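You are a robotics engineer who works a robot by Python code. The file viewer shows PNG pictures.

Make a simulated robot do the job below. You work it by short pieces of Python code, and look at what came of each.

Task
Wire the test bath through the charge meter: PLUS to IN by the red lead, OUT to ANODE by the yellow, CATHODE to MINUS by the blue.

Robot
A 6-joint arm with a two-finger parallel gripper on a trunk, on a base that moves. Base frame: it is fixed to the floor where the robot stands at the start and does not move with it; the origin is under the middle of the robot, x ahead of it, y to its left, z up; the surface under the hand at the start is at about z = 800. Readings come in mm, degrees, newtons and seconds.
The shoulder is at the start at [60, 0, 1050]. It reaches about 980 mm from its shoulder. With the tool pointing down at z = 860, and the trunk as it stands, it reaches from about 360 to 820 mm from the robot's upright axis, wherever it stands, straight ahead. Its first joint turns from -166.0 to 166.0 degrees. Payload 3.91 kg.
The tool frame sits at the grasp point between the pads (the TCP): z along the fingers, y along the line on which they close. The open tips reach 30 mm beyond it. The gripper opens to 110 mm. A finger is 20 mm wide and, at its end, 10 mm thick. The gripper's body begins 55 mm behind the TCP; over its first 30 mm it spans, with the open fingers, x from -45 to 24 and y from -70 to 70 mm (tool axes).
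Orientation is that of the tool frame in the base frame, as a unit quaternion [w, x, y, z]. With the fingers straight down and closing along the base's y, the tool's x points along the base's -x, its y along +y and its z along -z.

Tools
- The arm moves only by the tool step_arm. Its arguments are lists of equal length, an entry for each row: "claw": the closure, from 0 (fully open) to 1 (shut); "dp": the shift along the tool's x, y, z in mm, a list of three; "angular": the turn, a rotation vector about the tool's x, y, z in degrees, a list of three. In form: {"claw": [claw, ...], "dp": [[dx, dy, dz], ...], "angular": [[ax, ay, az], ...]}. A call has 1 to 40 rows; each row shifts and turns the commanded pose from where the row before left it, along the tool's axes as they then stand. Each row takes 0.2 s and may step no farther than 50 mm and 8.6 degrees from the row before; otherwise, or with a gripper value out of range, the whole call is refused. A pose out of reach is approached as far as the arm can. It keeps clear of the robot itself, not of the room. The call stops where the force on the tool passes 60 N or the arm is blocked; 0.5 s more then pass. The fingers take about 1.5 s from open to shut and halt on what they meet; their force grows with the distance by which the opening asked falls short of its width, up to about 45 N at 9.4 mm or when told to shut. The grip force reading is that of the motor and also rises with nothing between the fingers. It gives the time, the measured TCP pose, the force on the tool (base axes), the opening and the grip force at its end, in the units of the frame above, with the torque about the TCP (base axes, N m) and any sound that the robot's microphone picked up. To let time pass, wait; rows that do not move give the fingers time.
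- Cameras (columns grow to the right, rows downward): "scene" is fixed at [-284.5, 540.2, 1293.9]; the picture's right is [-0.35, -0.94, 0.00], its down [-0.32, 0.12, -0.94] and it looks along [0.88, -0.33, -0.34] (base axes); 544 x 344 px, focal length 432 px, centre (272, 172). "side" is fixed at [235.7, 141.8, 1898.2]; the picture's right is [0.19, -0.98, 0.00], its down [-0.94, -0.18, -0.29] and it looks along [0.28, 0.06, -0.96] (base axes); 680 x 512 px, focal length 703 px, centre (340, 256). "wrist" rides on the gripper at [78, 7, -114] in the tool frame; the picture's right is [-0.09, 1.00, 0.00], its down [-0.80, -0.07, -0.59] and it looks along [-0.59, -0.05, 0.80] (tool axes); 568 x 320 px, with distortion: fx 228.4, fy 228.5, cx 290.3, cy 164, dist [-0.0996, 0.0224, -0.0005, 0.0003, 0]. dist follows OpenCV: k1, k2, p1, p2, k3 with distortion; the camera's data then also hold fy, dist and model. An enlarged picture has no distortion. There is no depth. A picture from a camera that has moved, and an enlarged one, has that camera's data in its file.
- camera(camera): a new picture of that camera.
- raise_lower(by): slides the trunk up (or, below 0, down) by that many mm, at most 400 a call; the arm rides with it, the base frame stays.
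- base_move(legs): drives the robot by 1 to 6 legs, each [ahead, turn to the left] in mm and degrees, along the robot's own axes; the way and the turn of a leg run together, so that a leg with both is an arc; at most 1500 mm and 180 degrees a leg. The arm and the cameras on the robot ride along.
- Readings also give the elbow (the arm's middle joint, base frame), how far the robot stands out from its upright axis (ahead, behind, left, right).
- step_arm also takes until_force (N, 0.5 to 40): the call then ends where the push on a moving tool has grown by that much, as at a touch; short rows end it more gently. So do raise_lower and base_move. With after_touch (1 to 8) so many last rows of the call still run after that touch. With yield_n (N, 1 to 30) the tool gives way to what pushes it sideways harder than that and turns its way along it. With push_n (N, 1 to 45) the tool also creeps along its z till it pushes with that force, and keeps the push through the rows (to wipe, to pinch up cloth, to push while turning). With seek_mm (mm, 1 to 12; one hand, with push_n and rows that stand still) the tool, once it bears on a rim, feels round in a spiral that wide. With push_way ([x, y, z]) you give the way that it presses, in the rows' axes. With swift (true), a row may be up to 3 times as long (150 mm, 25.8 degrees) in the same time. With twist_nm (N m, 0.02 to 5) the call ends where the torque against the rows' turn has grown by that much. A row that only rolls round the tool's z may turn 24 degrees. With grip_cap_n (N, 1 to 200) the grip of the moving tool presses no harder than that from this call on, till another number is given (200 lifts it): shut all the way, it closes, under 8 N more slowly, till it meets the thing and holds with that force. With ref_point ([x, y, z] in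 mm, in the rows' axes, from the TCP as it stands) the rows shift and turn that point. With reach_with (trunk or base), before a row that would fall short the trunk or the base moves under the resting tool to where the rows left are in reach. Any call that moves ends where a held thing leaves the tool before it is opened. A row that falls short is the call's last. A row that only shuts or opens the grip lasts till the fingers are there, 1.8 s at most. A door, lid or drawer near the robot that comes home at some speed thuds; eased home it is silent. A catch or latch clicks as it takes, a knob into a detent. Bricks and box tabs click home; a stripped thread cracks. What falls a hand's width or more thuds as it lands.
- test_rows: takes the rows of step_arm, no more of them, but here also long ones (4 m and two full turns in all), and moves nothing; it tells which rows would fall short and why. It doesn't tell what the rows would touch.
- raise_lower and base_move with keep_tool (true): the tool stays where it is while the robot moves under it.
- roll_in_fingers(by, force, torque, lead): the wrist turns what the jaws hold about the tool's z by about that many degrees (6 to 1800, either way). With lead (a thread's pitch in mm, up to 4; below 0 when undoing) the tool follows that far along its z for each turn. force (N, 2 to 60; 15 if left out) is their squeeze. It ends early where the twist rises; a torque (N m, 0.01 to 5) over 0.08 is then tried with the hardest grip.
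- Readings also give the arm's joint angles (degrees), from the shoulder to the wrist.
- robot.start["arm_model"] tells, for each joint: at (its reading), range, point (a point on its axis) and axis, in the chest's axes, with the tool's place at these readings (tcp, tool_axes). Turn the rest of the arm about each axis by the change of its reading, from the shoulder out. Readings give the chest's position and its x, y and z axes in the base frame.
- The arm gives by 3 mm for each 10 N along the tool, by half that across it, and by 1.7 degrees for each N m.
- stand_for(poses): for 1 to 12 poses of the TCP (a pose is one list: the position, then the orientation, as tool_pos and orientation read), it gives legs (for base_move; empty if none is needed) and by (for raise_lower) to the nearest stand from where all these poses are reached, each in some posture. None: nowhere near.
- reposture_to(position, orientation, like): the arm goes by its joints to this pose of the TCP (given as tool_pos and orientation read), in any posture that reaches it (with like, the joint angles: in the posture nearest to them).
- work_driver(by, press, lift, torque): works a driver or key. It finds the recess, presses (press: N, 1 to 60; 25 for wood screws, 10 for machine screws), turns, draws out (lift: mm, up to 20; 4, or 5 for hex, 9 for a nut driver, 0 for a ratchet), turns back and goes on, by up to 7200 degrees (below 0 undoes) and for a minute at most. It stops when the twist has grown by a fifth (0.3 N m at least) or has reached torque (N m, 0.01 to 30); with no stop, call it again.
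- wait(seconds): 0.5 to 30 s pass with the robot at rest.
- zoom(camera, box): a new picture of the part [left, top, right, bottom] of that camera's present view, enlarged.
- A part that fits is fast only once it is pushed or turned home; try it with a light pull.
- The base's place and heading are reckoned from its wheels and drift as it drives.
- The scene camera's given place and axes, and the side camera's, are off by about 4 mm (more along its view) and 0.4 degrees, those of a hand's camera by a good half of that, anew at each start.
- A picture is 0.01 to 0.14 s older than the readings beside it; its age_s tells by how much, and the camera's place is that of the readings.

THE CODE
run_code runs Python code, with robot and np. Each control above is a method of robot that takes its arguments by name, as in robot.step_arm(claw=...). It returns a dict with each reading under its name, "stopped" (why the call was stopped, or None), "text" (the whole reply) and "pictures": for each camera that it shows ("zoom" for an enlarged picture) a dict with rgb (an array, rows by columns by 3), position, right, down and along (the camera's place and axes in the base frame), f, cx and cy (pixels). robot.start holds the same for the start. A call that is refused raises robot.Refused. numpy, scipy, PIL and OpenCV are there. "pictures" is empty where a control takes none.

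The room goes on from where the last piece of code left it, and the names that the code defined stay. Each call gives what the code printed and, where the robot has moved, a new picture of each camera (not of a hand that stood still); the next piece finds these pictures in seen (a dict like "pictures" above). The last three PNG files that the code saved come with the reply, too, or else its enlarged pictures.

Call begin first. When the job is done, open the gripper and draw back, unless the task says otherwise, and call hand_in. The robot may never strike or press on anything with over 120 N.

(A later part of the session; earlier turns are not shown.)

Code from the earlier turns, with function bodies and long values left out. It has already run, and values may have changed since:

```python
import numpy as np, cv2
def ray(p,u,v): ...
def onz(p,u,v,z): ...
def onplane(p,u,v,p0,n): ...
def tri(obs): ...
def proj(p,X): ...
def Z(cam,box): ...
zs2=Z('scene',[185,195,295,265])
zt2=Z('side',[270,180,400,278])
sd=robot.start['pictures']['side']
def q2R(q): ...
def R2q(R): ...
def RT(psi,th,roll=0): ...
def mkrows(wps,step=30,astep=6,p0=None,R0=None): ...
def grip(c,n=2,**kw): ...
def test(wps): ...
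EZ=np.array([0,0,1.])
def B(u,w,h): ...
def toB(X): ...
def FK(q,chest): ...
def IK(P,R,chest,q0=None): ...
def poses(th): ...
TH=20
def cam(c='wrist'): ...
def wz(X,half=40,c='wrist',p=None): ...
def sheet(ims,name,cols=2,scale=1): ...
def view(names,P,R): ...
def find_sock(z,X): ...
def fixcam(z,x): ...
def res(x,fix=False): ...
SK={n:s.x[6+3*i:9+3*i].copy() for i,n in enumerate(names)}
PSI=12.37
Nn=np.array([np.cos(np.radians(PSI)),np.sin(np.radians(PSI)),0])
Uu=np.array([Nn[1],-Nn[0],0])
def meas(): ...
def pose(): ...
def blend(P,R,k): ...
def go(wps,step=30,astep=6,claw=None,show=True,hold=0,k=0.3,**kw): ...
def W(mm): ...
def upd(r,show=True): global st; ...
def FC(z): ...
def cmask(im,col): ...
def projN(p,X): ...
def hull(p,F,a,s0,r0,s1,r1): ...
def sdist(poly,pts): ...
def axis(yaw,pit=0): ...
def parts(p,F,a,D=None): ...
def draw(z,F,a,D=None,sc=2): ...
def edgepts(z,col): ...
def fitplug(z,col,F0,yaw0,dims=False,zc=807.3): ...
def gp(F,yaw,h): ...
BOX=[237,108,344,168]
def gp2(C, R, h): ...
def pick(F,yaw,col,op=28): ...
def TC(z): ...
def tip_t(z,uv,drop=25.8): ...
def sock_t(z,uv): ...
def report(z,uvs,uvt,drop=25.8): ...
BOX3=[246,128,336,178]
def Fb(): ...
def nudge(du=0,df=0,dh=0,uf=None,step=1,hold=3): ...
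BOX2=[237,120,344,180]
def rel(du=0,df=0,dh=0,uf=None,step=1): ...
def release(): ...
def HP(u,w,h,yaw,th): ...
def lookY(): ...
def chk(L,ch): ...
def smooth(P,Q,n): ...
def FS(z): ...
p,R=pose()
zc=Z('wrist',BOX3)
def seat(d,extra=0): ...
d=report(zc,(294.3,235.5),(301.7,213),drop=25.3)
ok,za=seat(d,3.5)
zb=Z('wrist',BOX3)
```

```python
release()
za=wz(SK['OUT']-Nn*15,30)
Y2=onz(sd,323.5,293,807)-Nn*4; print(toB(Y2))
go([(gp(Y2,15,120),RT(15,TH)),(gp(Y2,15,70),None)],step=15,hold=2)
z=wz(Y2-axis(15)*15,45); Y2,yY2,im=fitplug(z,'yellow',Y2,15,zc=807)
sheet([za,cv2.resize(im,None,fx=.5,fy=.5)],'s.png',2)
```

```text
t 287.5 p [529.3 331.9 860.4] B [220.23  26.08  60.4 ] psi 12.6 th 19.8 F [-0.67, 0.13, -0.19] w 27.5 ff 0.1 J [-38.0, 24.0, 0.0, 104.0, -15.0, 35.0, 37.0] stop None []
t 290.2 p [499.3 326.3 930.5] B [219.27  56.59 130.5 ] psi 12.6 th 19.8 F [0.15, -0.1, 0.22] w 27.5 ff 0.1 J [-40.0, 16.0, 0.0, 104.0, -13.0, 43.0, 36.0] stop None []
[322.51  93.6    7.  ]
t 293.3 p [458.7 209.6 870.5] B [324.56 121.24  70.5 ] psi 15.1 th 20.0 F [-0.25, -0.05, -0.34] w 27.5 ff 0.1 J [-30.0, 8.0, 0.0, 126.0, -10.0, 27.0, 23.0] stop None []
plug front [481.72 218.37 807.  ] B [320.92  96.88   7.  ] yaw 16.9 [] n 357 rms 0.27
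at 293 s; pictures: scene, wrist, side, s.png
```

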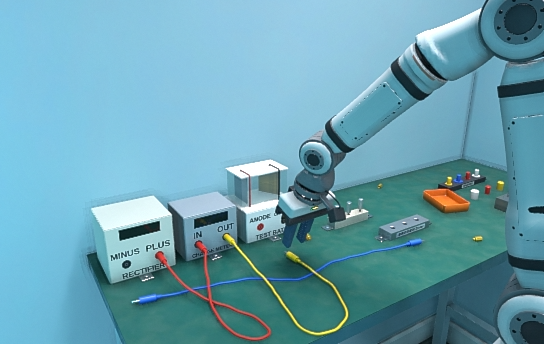

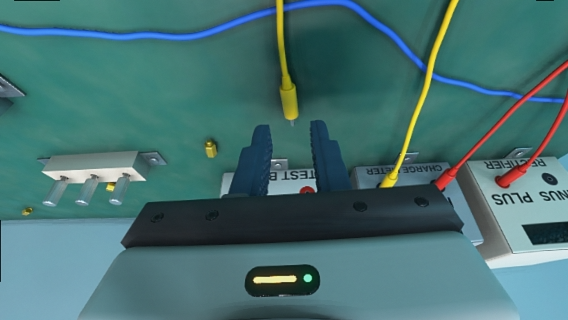

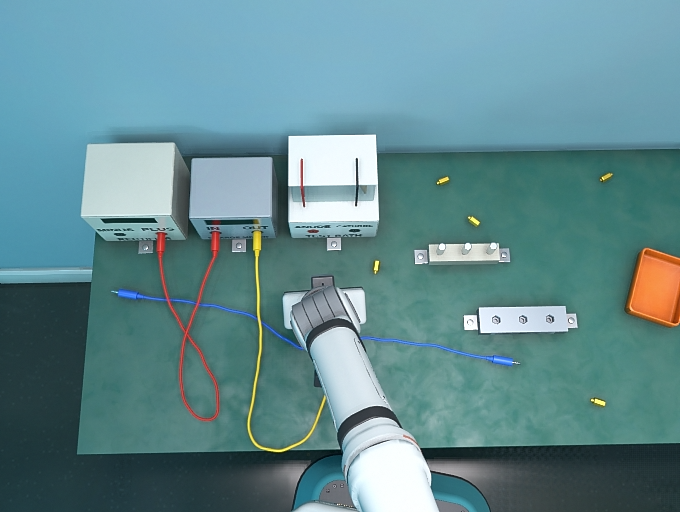

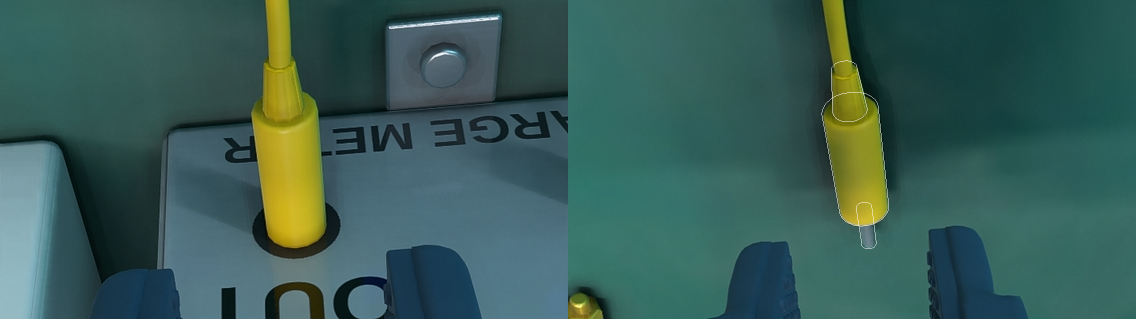

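```python
Y2,yY2,im=pick(Y2,yY2,'yellow',28)
if meas()[0][2]<836:
    grip(1.0,2); za=Z('wrist',BOX)
    p,R=pose(); go([(p+[0,0,30],None),(B(307,85,64),RT(PSI,TH)),(B(307,57,62),None)],step=10,hold=3)
    zc=Z('wrist',BOX2)
    sheet([im,za],'s1.png',2); sheet([zc],'s.png',1,2)
```

```text
t 294.4 p [457.4 210.8 844.4] B [323.11 122.26  44.4 ] psi 16.8 th 20.1 F [-0.32, -0.06, 0.02] w 27.5 ff 0.0 J [-30.0, 10.0, 0.0, 128.0, -11.0, 23.0, 23.0] stop None []
plug front [482.37 217.97 807.  ] B [321.46  96.33   7.  ] yaw 16.8 [] n 397 rms 0.34
t 295.4 p [457.3 210.8 835.5] B [323.09 122.35  35.5 ] psi 16.8 th 20.1 F [0.4, -0.3, -0.8] w 27.5 ff 0.0 J [-30.0, 11.0, 0.0, 129.0, -12.0, 21.0, 23.0] stop None []
t 297.9 p [457.6 210.6 831.3] B [323.35 122.1   31.3 ] psi 16.8 th 20.1 F [-0.2, -0.1, 1.2] w 27.5 ff 0.1 J [-30.0, 11.0, 0.0, 129.0, -12.0, 20.0, 24.0] stop stopped in row 10: the force on the tool changed by as much as was asked; the commanded pose now lies on the row's line, as far along as the tool got []
t 298.4 p [457.9 209.6 831.7] B [324.39 122.02  31.7 ] psi 16.8 th 20.1 F [0.4, 0.1, 0.5] w 27.5 ff 0.1 J [-30.0, 11.0, 0.0, 129.0, -12.0, 21.0, 24.0] stop None []
t 299.4 p [459.2 211.4 831.3] B [322.91 120.37  31.3 ] psi 16.7 th 19.7 F [0.1, 0.01, 0.08] w 11.2 ff 45.0 J [-30.0, 11.0, 0.0, 129.0, -13.0, 21.0, 24.0] stop None []
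t 302.3 p [516.6 241.4 862.2] B [305.9   57.88  62.2 ] psi 12.7 th 19.9 F [-0.18, 0.17, -0.11] w 11.2 ff 44.8 J [-30.0, 16.0, 0.0, 115.0, -13.0, 30.0, 27.0] stop None []
at 302 s; pictures: scene, wrist, side, s1.png, s.png
```

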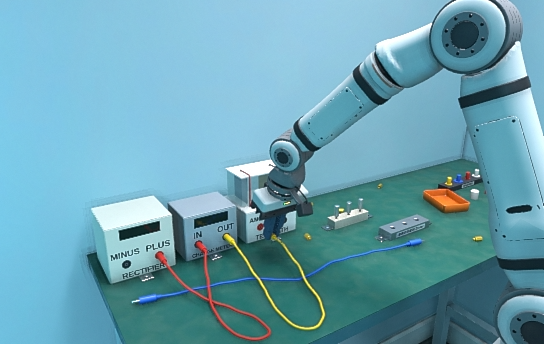

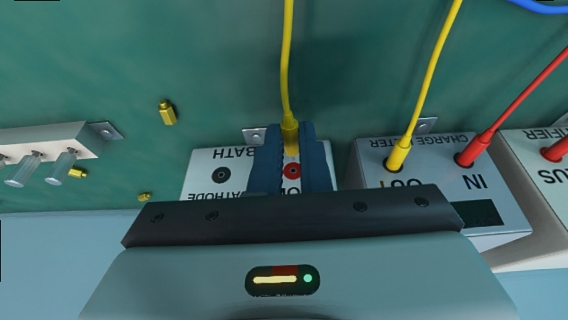

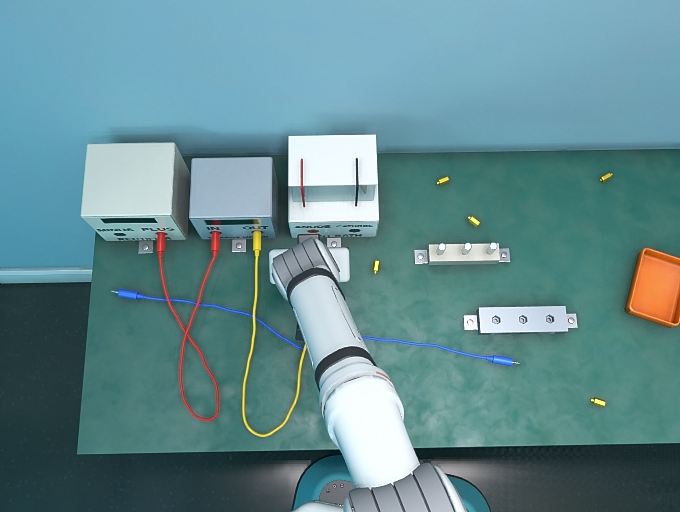

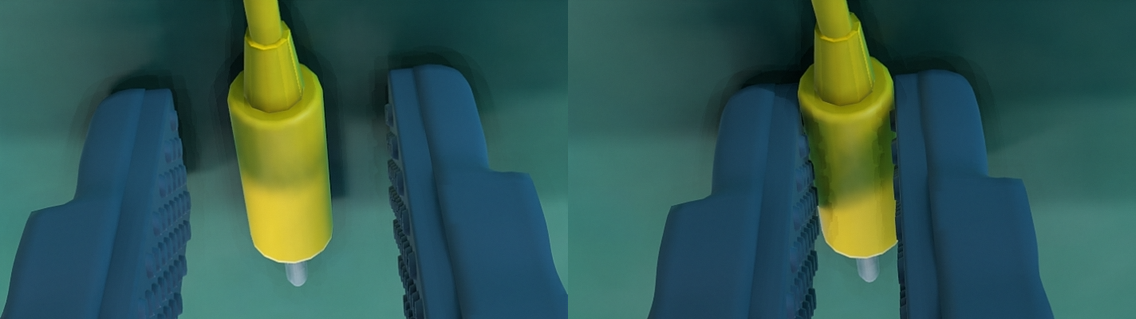

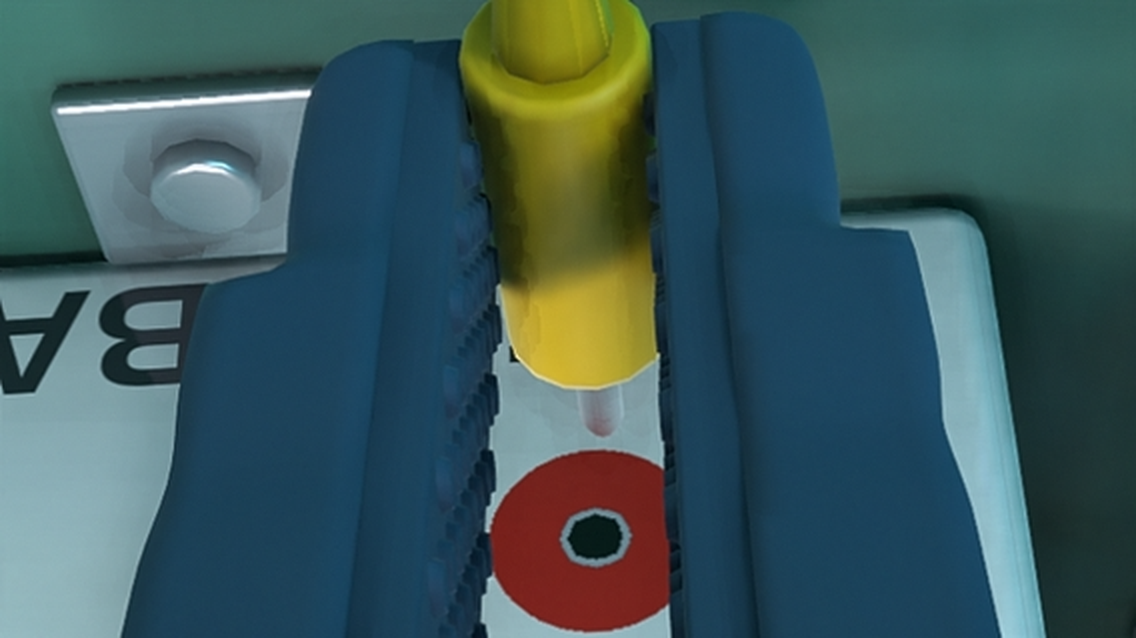

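```python
print('wire feet',toB(tri([(FS(zs2),321.5,57),(zt2,180,139)])[0]),toB(tri([(FS(zs2),463,22),(zt2,450,135)])[0]),'face',toB(tri([(FS(zs2),372,157),(zt2,226,268.5)])[0]))
d=report(zc,(297.7,268.7),(300.3,208.5),drop=25.6)
p,R=pose(); go([(p+Uu*(d@Uu)+EZ*d[2]+Nn*(d@Nn-5),RT(PSI,TH))],step=4,hold=3)
zc=Z('wrist',BOX3); sheet([zc],'s.png',1,2)
```

```text
wire feet [296.82 -30.52  78.66] [376.78 -29.85  78.73] face [308.72  -4.81  33.65]
socket B [308.2    0.    35.05] ball B [306.56  19.86  36.44] need du 1.65 dfwd 19.86 dh -1.39
t 303.8 p [532.7 242.4 860.3] B [308.38  41.93  60.3 ] psi 12.7 th 19.8 F [0.48, -0.14, -0.05] w 11.2 ff 45.2 J [-30.0, 18.0, 0.0, 113.0, -12.0, 30.0, 26.0] stop None []
at 304 s; pictures: scene, wrist, side, s.png
```

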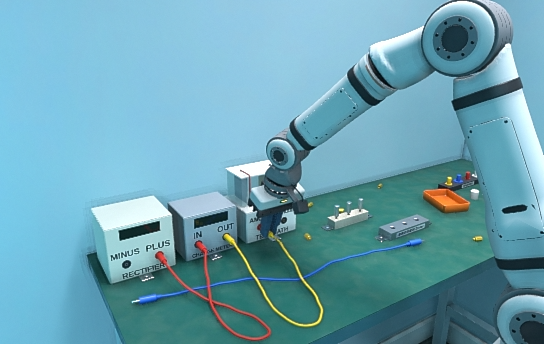

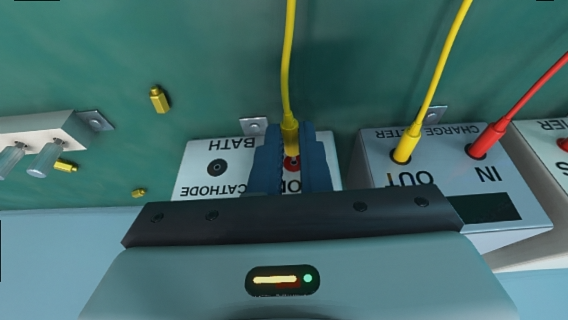

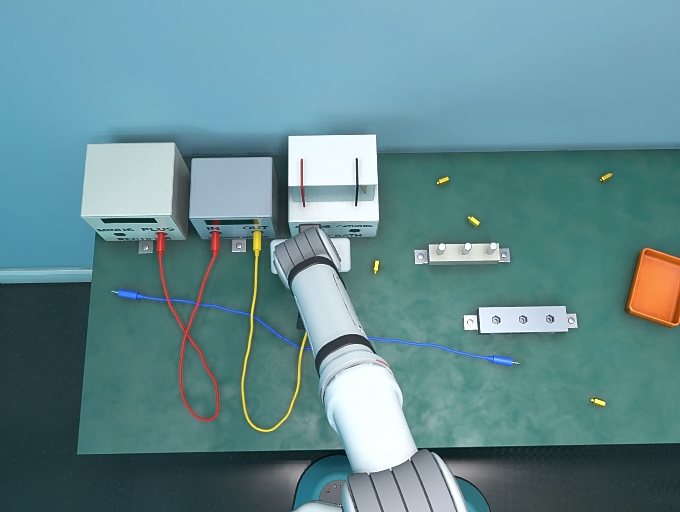

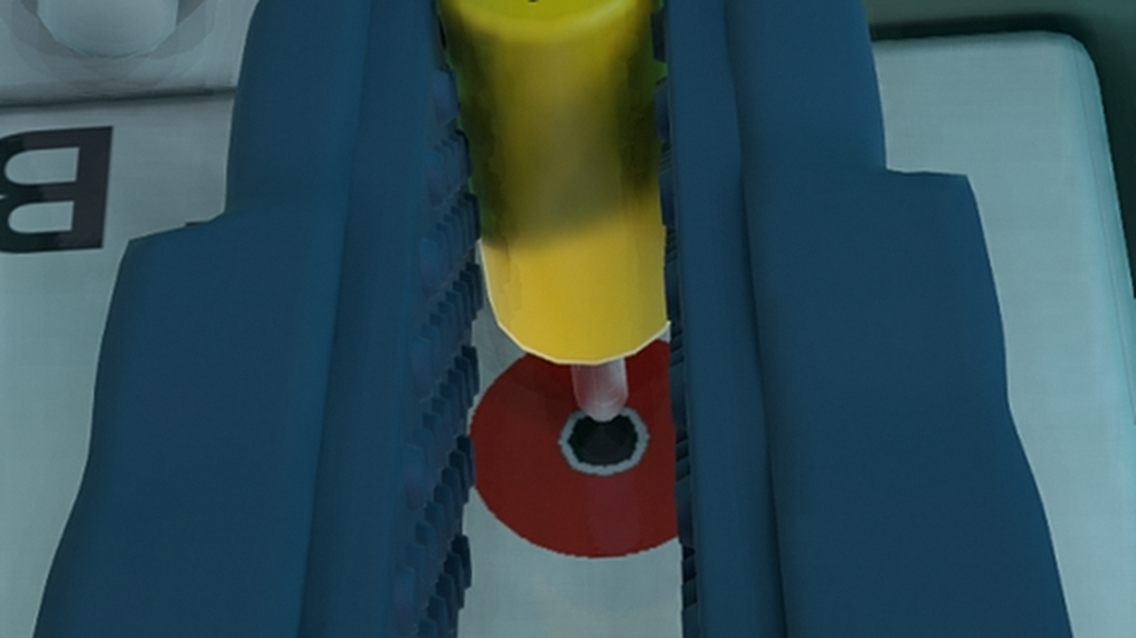

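```python
d=report(zc,(302,220),(300.5,198.5),drop=25.6)
ok,za=seat(d,0.8)
zb=Z('wrist',BOX3); sheet([za,zb],'s.png',2)
```

```text
socket B [308.27   0.    34.99] ball B [308.16   4.92  34.92] need du 0.11 dfwd 4.92 dh 0.08
meas [308.28  41.91  60.4 ] F(u,fwd,h) [-0.03 -0.15 -0.3 ] w 11.2  []
meas [307.83  34.14  62.2 ] F(u,fwd,h) [-0.89 -3.25  2.66] w 11.2  []
meas [308.01  31.92  61.2 ] F(u,fwd,h) [-0.87 -4.75  1.23] w 11.2  []
meas [307.66  31.64  62.5 ] F(u,fwd,h) [-0.43 -7.29  1.58] w 11.2  []
meas [308.48  31.21  62.6 ] F(u,fwd,h) [ -1.11 -10.39   1.49] w 11.2  []
meas [307.78  27.37  61.8 ] F(u,fwd,h) [ 0.37 -8.82  0.95] w 11.2  []
meas [308.17  27.46  61.7 ] F(u,fwd,h) [-0.91 -9.26  1.25] w 11.2  ['heard: snap']
meas [307.07  25.47  62.8 ] F(u,fwd,h) [ -0.15 -12.31   1.99] w 11.2  []
meas [307.09  25.38  63.  ] F(u,fwd,h) [ -0.89 -18.14   1.53] w 11.2  []
meas [307.11  25.28  63.1 ] F(u,fwd,h) [ -1.98 -18.94   0.74] w 11.2  []
meas [307.02  25.26  63.1 ] F(u,fwd,h) [ -0.19 -21.53   1.73] w 11.2  []
pull
meas [307.09  25.38  63.  ] F(u,fwd,h) [ -1.18 -18.03   1.53] w 11.2  []
meas [307.09  25.38  62.9 ] F(u,fwd,h) [ -1.75 -14.53   1.52] w 11.2  []
meas [307.15  25.59  62.7 ] F(u,fwd,h) [-0.86 -9.64  1.31] w 11.2  []
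meas [307.03  25.67  62.5 ] F(u,fwd,h) [ 0.27 -4.25  0.9 ] w 11.2  []
meas [307.11  25.79  62.4 ] F(u,fwd,h) [ 0.03 -0.76  0.77] w 11.2  []
meas [307.11  25.79  62.4 ] F(u,fwd,h) [ 0.14 -0.26  0.36] w 11.2  []
meas [307.18  25.91  62.3 ] F(u,fwd,h) [-0.71  3.37  0.29] w 11.2  []
moved under pull 0.6503379217657681
meas [307.01  25.77  62.5 ] F(u,fwd,h) [ 0.5  -3.8   1.41] w 11.2  []
at 326 s; pictures: scene, wrist, side, s.png
```

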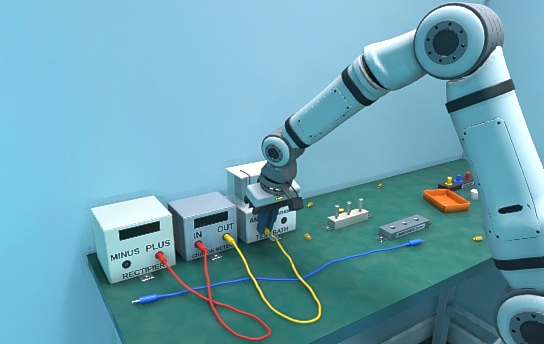

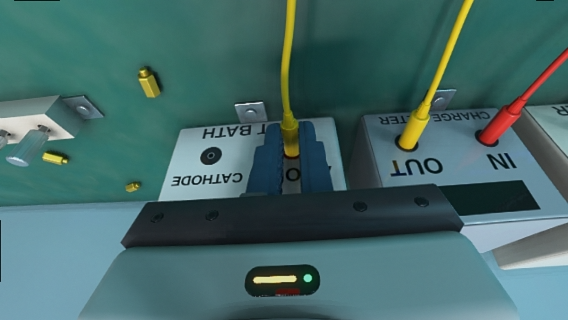

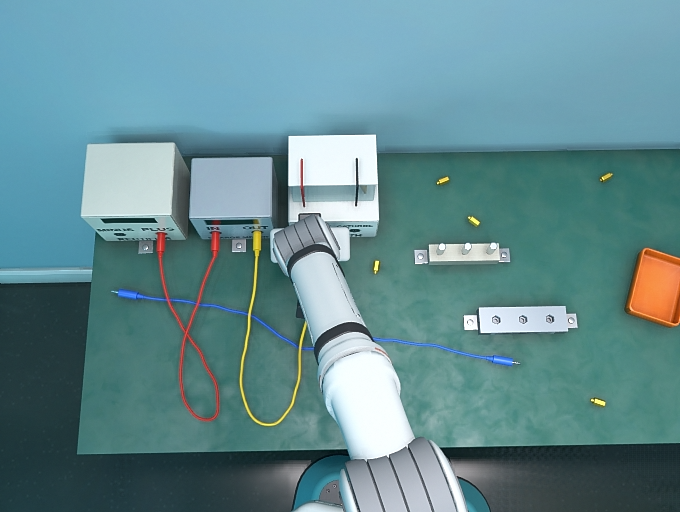

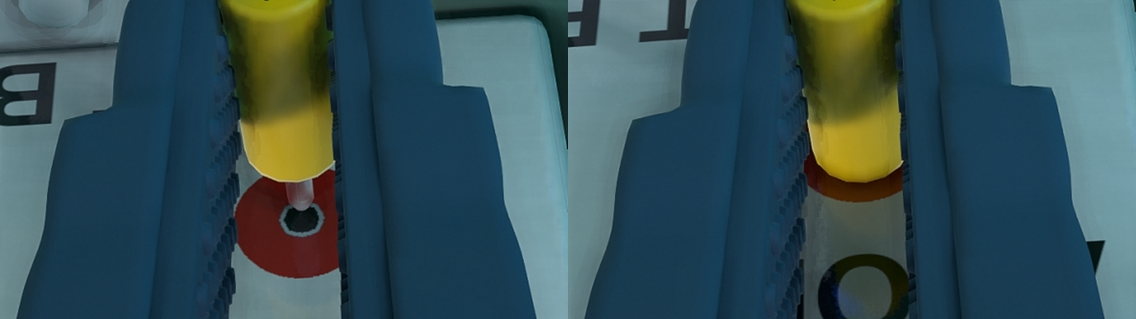

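```python
release()
za=wz(SK['ANODE']-Nn*15,30)
Bl=onz(sd,511,362,807)-Nn*4; print(toB(Bl))
go([(B(480,170,150),RT(-40,TH)),(gp(Bl,-86,120),RT(-86,TH)),(gp(Bl,-86,75),None)],step=20,astep=5,hold=2)
z=wz(Bl-axis(-86)*15,45); Bl,yBl,im=fitplug(z,'blue',Bl,-86,zc=807)
sheet([za,cv2.resize(im,None,fx=.5,fy=.5)],'s.png',2)
```

```text
t 326.4 p [548.7 246.9 862.1] B [307.41  25.34  62.1 ] psi 12.4 th 19.8 F [-0.98, -0.2, 0.17] w 28.1 ff 0.1 J [-29.0, 20.0, 0.0, 110.0, -12.0, 32.0, 25.0] stop None []
t 329.1 p [519.2 241.5 932.8] B [306.36  55.31 132.8 ] psi 12.3 th 19.8 F [-0.15, -0.26, 0.08] w 28.1 ff 0.1 J [-30.0, 11.0, 0.0, 110.0, -10.0, 40.0, 24.0] stop None []
[611.2  209.85   7.  ]
t 334.4 p [430.7 -64.4 874.2] B [586.2  207.29  74.2 ] psi -86.0 th 20.1 F [0.38, -0.08, -0.32] w 28.1 ff 0.0 J [-1.0, 5.0, 0.0, 129.0, -27.0, 48.0, 106.0] stop None []
plug front [432.04 -89.58 807.  ] B [611.08 211.37   7.  ] yaw -88.2 [] n 336 rms 0.23
at 334 s; pictures: scene, wrist, side, s.png
```

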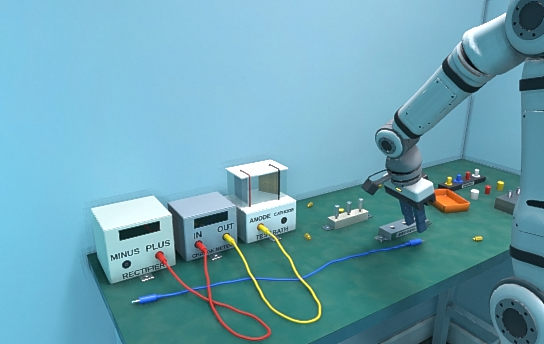

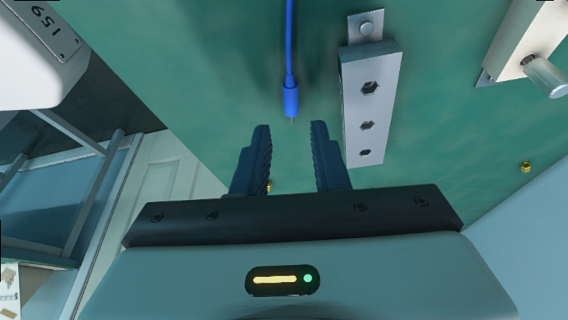

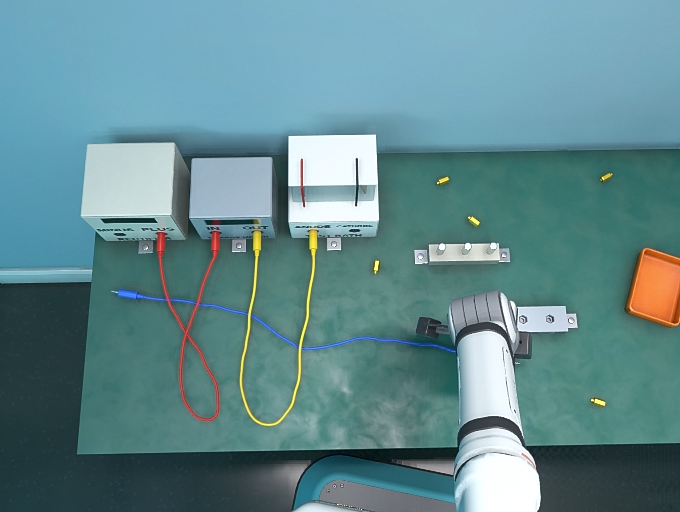

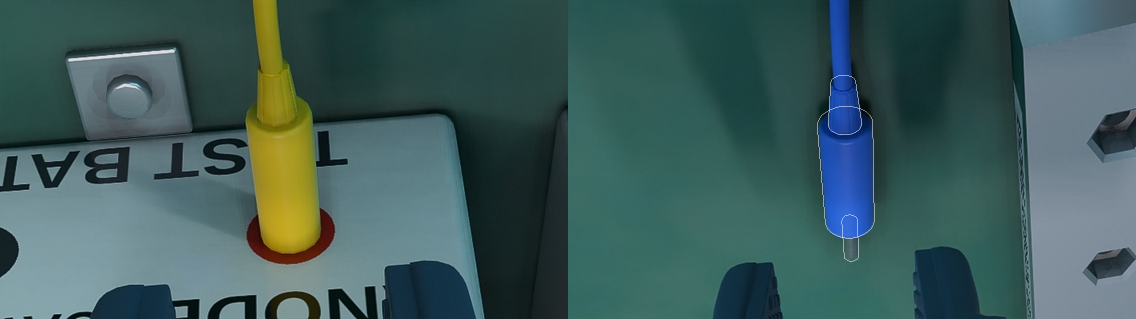

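```python
Bl,yBl,im=pick(Bl,yBl,'blue',28)
if meas()[0][2]<836:
    grip(1.0,2); za=Z('wrist',BOX)
    p,R=pose(); go([(p+[0,0,25],None),HP(555,202,85,-78,20),HP(495,175,160,-45,20),HP(420,140,160,-10,20),HP(380,125,100,PSI,20)],step=10,astep=4,hold=2)
    sheet([im,za],'s1.png',2)
```

```text
t 335.8 p [431.5 -64.2 844.8] B [586.18 206.47  44.8 ] psi -88.2 th 20.0 F [-0.19, 0.48, -0.13] w 28.1 ff 0.1 J [-1.0, 8.0, 0.0, 130.0, -29.0, 45.0, 111.0] stop None []
plug front [432.8  -88.66 807.  ] B [610.35 210.44   7.  ] yaw -88.3 [] n 391 rms 0.29
t 336.9 p [431.2 -64.9 836.1] B [586.8  206.91  36.1 ] psi -88.2 th 20.0 F [0.1, 0.2, -1.0] w 28.1 ff 0.0 J [-1.0, 10.0, 0.0, 131.0, -30.0, 44.0, 112.0] stop None []
t 339.4 p [433.3 -63.7 831.5] B [586.08 204.6   31.5 ] psi -88.2 th 20.1 F [-0.4, -0.3, 0.2] w 28.1 ff 0.1 J [-1.0, 10.0, 0.0, 131.0, -30.0, 43.0, 112.0] stop stopped in row 10: the force on the tool changed by as much as was asked; the commanded pose now lies on the row's line, as far along as the tool got []
t 339.8 p [433.9 -62.8 831.9] B [585.32 203.82  31.9 ] psi -88.2 th 20.0 F [-0.4, 0.3, 0.2] w 28.1 ff 0.1 J [-1.0, 10.0, 0.0, 131.0, -30.0, 43.0, 112.0] stop None []
t 340.8 p [434.  -62.7 831.6] B [585.25 203.7   31.6 ] psi -88.2 th 20.0 F [0.3, -0.04, 0.11] w 10.4 ff 45.2 J [-1.0, 10.0, 0.0, 131.0, -30.0, 43.0, 112.0] stop None []
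t 348.9 p [478.7 158.7 926.7] B [378.56 112.61 126.7 ] psi 12.3 th 19.9 F [0.12, 0.12, -0.31] w 10.4 ff 44.7 J [-22.0, 2.0, 0.0, 122.0, -6.0, 36.0, 14.0] stop None []
at 349 s; pictures: scene, wrist, side, s1.png
```

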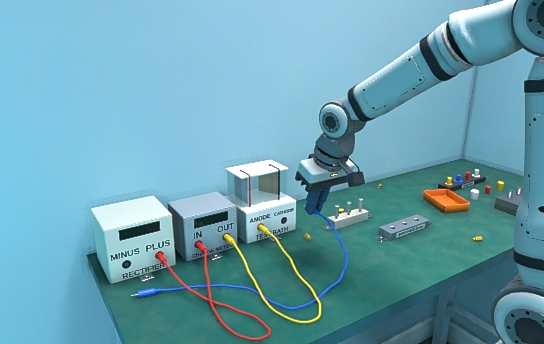

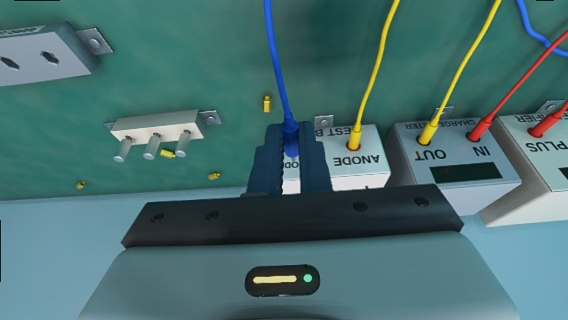

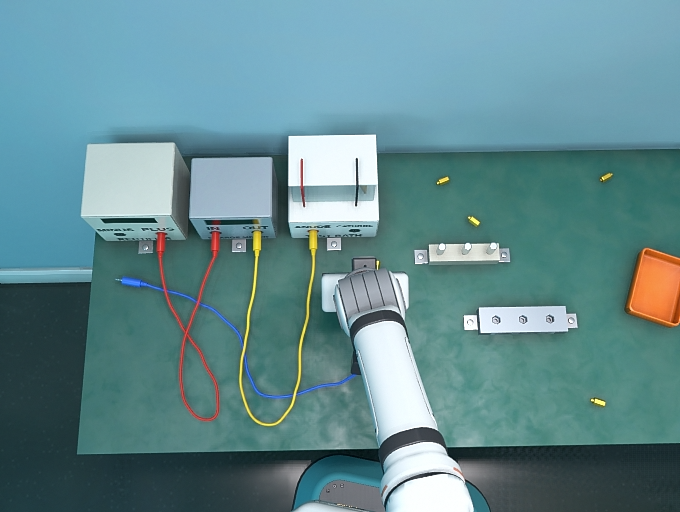

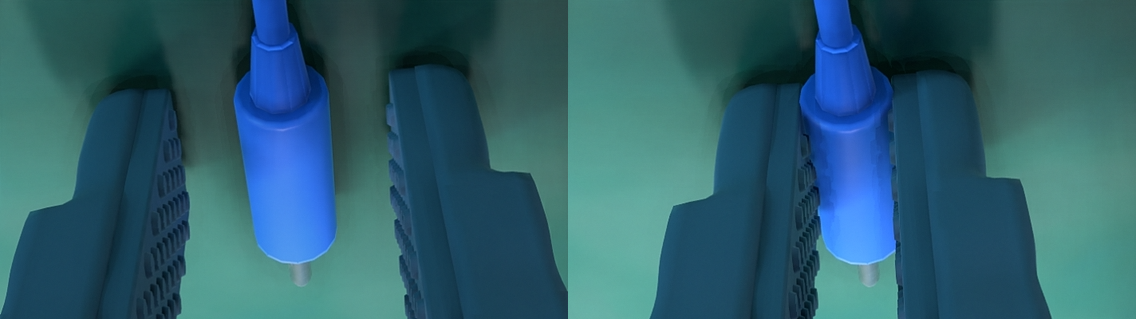

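```python
go([(B(373,80,70),RT(PSI,TH)),(B(373,58,62),None)],step=8,hold=3)
zc=Z('wrist',BOX2); sheet([zc],'s.png',1,2)
```

```text
t 352.0 p [530.2 176.9 862.8] B [371.82  58.41  62.8 ] psi 12.2 th 19.8 F [0.25, -0.31, -0.62] w 10.8 ff 45.0 J [-22.0, 14.0, 0.0, 118.0, -7.0, 28.0, 15.0] stop None []
at 352 s; pictures: scene, wrist, side, s.png
```

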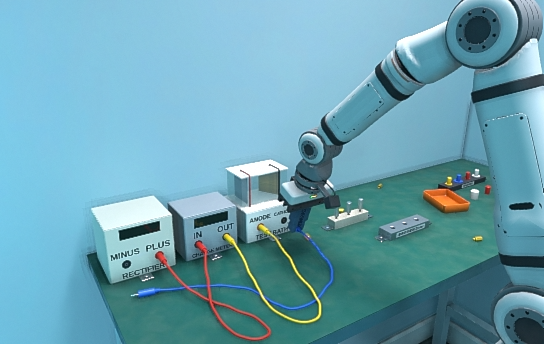

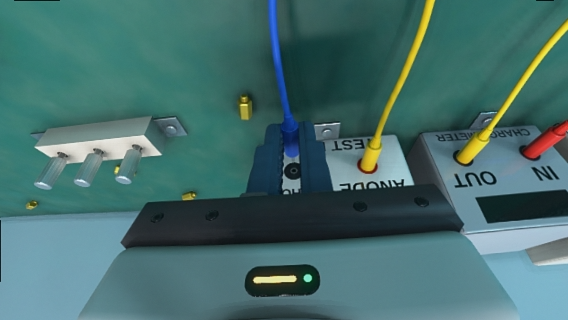

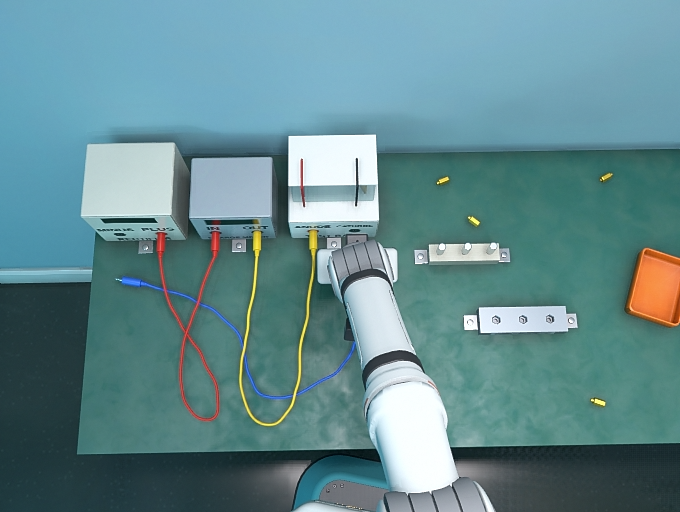

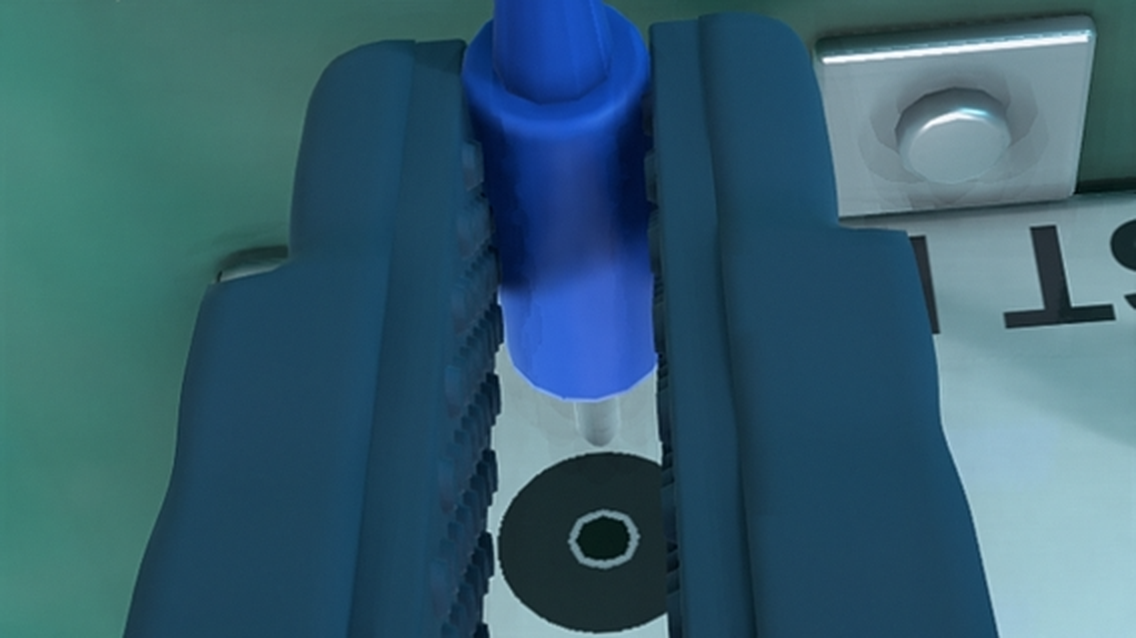

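```python
d=report(zc,(302,269.5),(298.7,213),drop=25.7)
p,R=pose(); go([(p+Uu*(d@Uu)+EZ*d[2]+Nn*(d@Nn-5),RT(PSI,TH))],step=4,hold=3)
zc=Z('wrist',BOX3); sheet([zc],'s.png',1,2)
```

```text
socket B [373.56   0.    34.89] ball B [372.89  19.38  36.5 ] need du 0.68 dfwd 19.38 dh -1.62
t 353.5 p [545.  178.  861.6] B [373.92  43.72  61.6 ] psi 12.2 th 19.8 F [0.04, 0.17, -0.22] w 10.8 ff 45.2 J [-21.0, 16.0, 0.0, 116.0, -6.0, 28.0, 14.0] stop None []
at 354 s; pictures: scene, wrist, side, s.png
```

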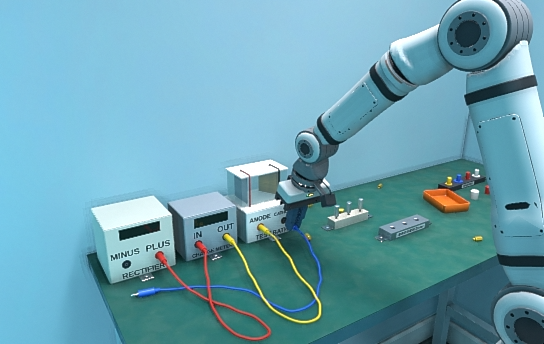

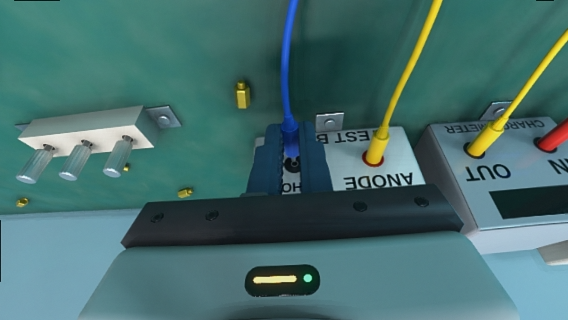

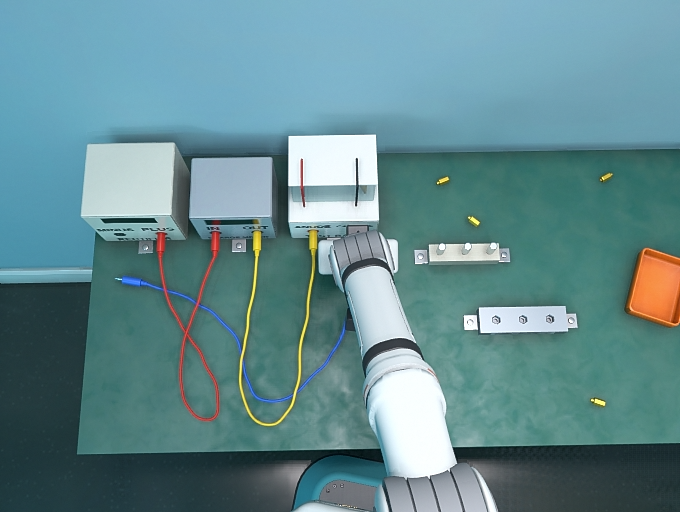

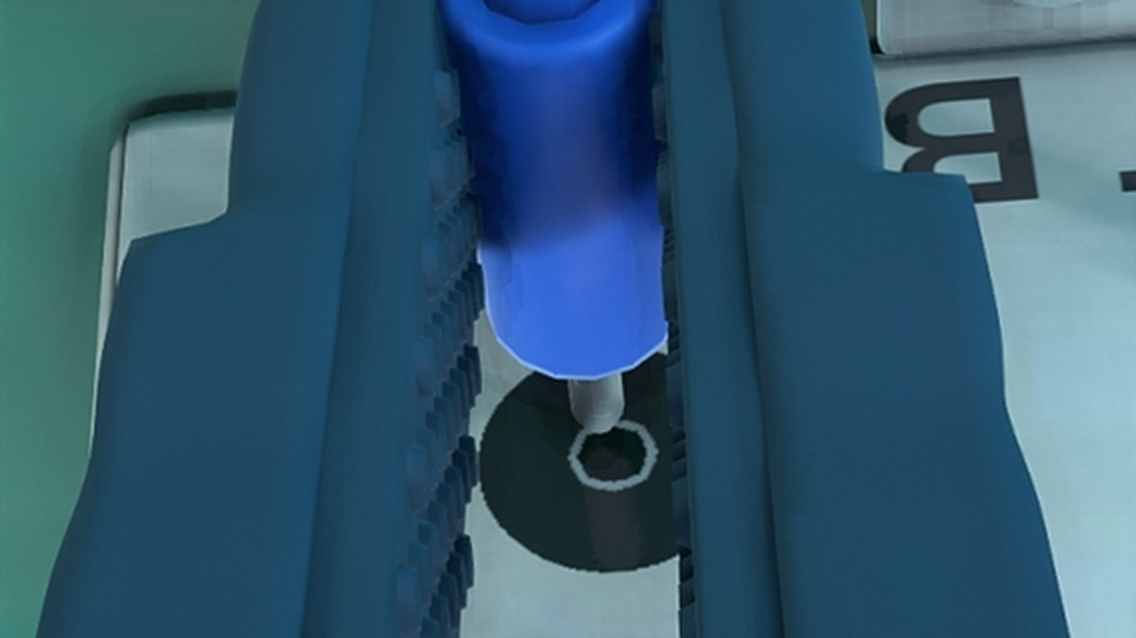

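```python
d=report(zc,(306.5,227.5),(298.7,204.5),drop=25.7); d[2]+=0.5
ok,za=seat(d,2.5)
zb=Z('wrist',BOX3); sheet([za,zb],'s.png',2)
```

```text
socket B [372.98   0.    35.64] ball B [373.68   4.89  35.18] need du -0.70 dfwd 4.89 dh 0.46
meas [374.33  44.63  61.5 ] F(u,fwd,h) [0.21 0.01 0.21] w 10.8  []
meas [373.71  35.79  62.3 ] F(u,fwd,h) [ 1.28 -2.9  -0.7 ] w 10.9  []
meas [373.88  34.08  62.3 ] F(u,fwd,h) [ 1.26 -4.56 -0.15] w 10.9  []
meas [372.44  33.16  63.4 ] F(u,fwd,h) [ 1.77 -6.42 -1.81] w 10.9  []
meas [373.45  31.84  62.7 ] F(u,fwd,h) [ 0.33 -9.38  0.27] w 10.9  []
meas [373.96  31.85  62.9 ] F(u,fwd,h) [  0.6  -12.14  -1.05] w 10.9  []
meas [373.28  29.35  63.1 ] F(u,fwd,h) [-0.66 -8.63 -1.12] w 10.9  ['heard: snap']
meas [373.75  27.2   63.7 ] F(u,fwd,h) [  0.83 -10.54  -1.15] w 10.9  []
meas [373.89  27.02  63.8 ] F(u,fwd,h) [ -0.2  -15.25  -1.42] w 10.9  []
meas [373.81  26.9   63.9 ] F(u,fwd,h) [  0.82 -18.69  -1.28] w 10.9  []
meas [373.81  26.9   64.  ] F(u,fwd,h) [  1.13 -21.99  -1.33] w 10.9  []
pull
meas [373.79  27.    63.9 ] F(u,fwd,h) [  0.06 -18.99   0.45] w 10.9  []
meas [373.77  27.1   63.6 ] F(u,fwd,h) [  1.37 -13.51   0.74] w 10.9  []
meas [373.85  27.22  63.5 ] F(u,fwd,h) [-0.07 -6.1  -1.73] w 10.9  []
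meas [373.85  27.22  63.5 ] F(u,fwd,h) [-0.01 -6.22 -1.33] w 10.9  []
meas [373.83  27.32  63.4 ] F(u,fwd,h) [ 0.82 -4.09 -1.26] w 10.9  []
meas [373.81  27.41  63.3 ] F(u,fwd,h) [ 0.27 -0.68 -1.91] w 10.9  []
meas [373.81  27.41  63.2 ] F(u,fwd,h) [ 1.98  1.71 -2.32] w 10.9  []
meas [373.88  27.53  63.2 ] F(u,fwd,h) [-0.4   3.44 -2.3 ] w 10.9  []
moved under pull 0.6289155304311755
meas [373.81  27.41  63.3 ] F(u,fwd,h) [ 0.24 -0.66 -1.72] w 10.9  []
at 375 s; pictures: scene, wrist, side, s.png
```

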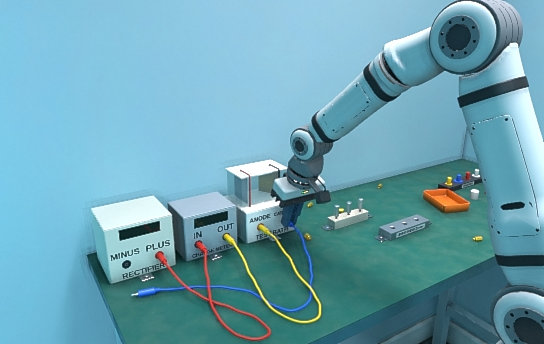

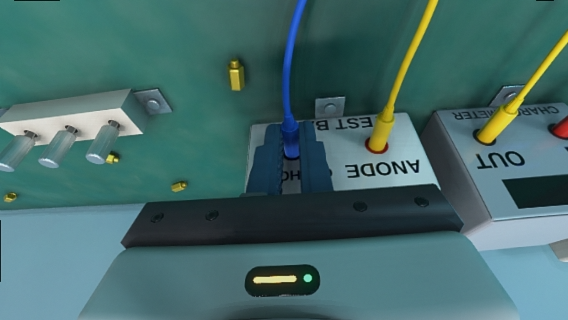

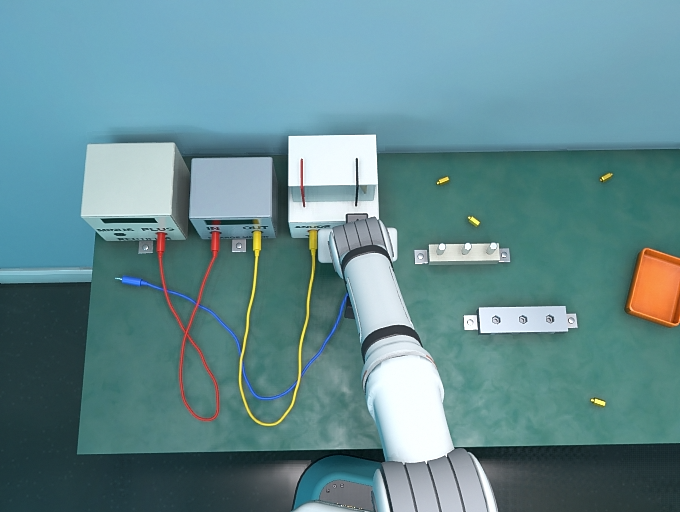

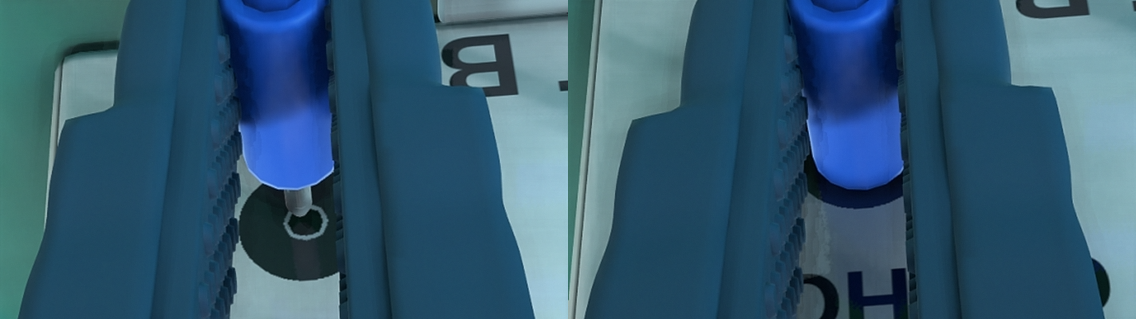

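```python
release()
za=wz(SK['CATHODE']-Nn*15,30)
zs=Z('side',[85,215,205,305])
Bm=onz(sd,123,281,807)-Nn*4; print(toB(Bm))
go([(B(200,130,170),RT(40,TH)),(B(30,95,140),RT(85,TH))],step=22,astep=5,hold=2)
z=wz(Bm-axis(92)*15,35); Bm,yBm,im=fitplug(z,'blue',Bm,92,zc=807)
sheet([za,cv2.resize(im,None,fx=.5,fy=.5),zs],'s.png',2)
```

```text
t 376.4 p [561.4 181.7 863.9] B [373.81  26.9   63.9 ] psi 12.0 th 19.7 F [-0.23, -0.27, -0.14] w 27.8 ff 0.0 J [-21.0, 18.0, 0.0, 113.0, -6.0, 30.0, 13.0] stop None []
t 379.1 p [532.8 176.8 932.5] B [372.47  55.89 132.5 ] psi 12.0 th 19.7 F [-0.16, -0.12, -0.2] w 27.8 ff 0.0 J [-22.0, 9.0, 0.0, 113.0, -5.0, 39.0, 13.0] stop None []
[ 1.76 66.73  7.  ]
t 383.4 p [419.9 501.1 940.6] B [ 31.52  96.7  140.6 ] psi 85.2 th 19.6 F [0.27, 0.24, 0.01] w 27.8 ff 0.0 J [-51.0, 25.0, 0.0, 88.0, 14.0, 51.0, -42.0] stop None []
plug front [442.23 536.16 807.  ] B [ 2.05 67.38  7.  ] yaw 91.4 [] n 383 rms 0.20
at 383 s; pictures: scene, wrist, side, s.png
```

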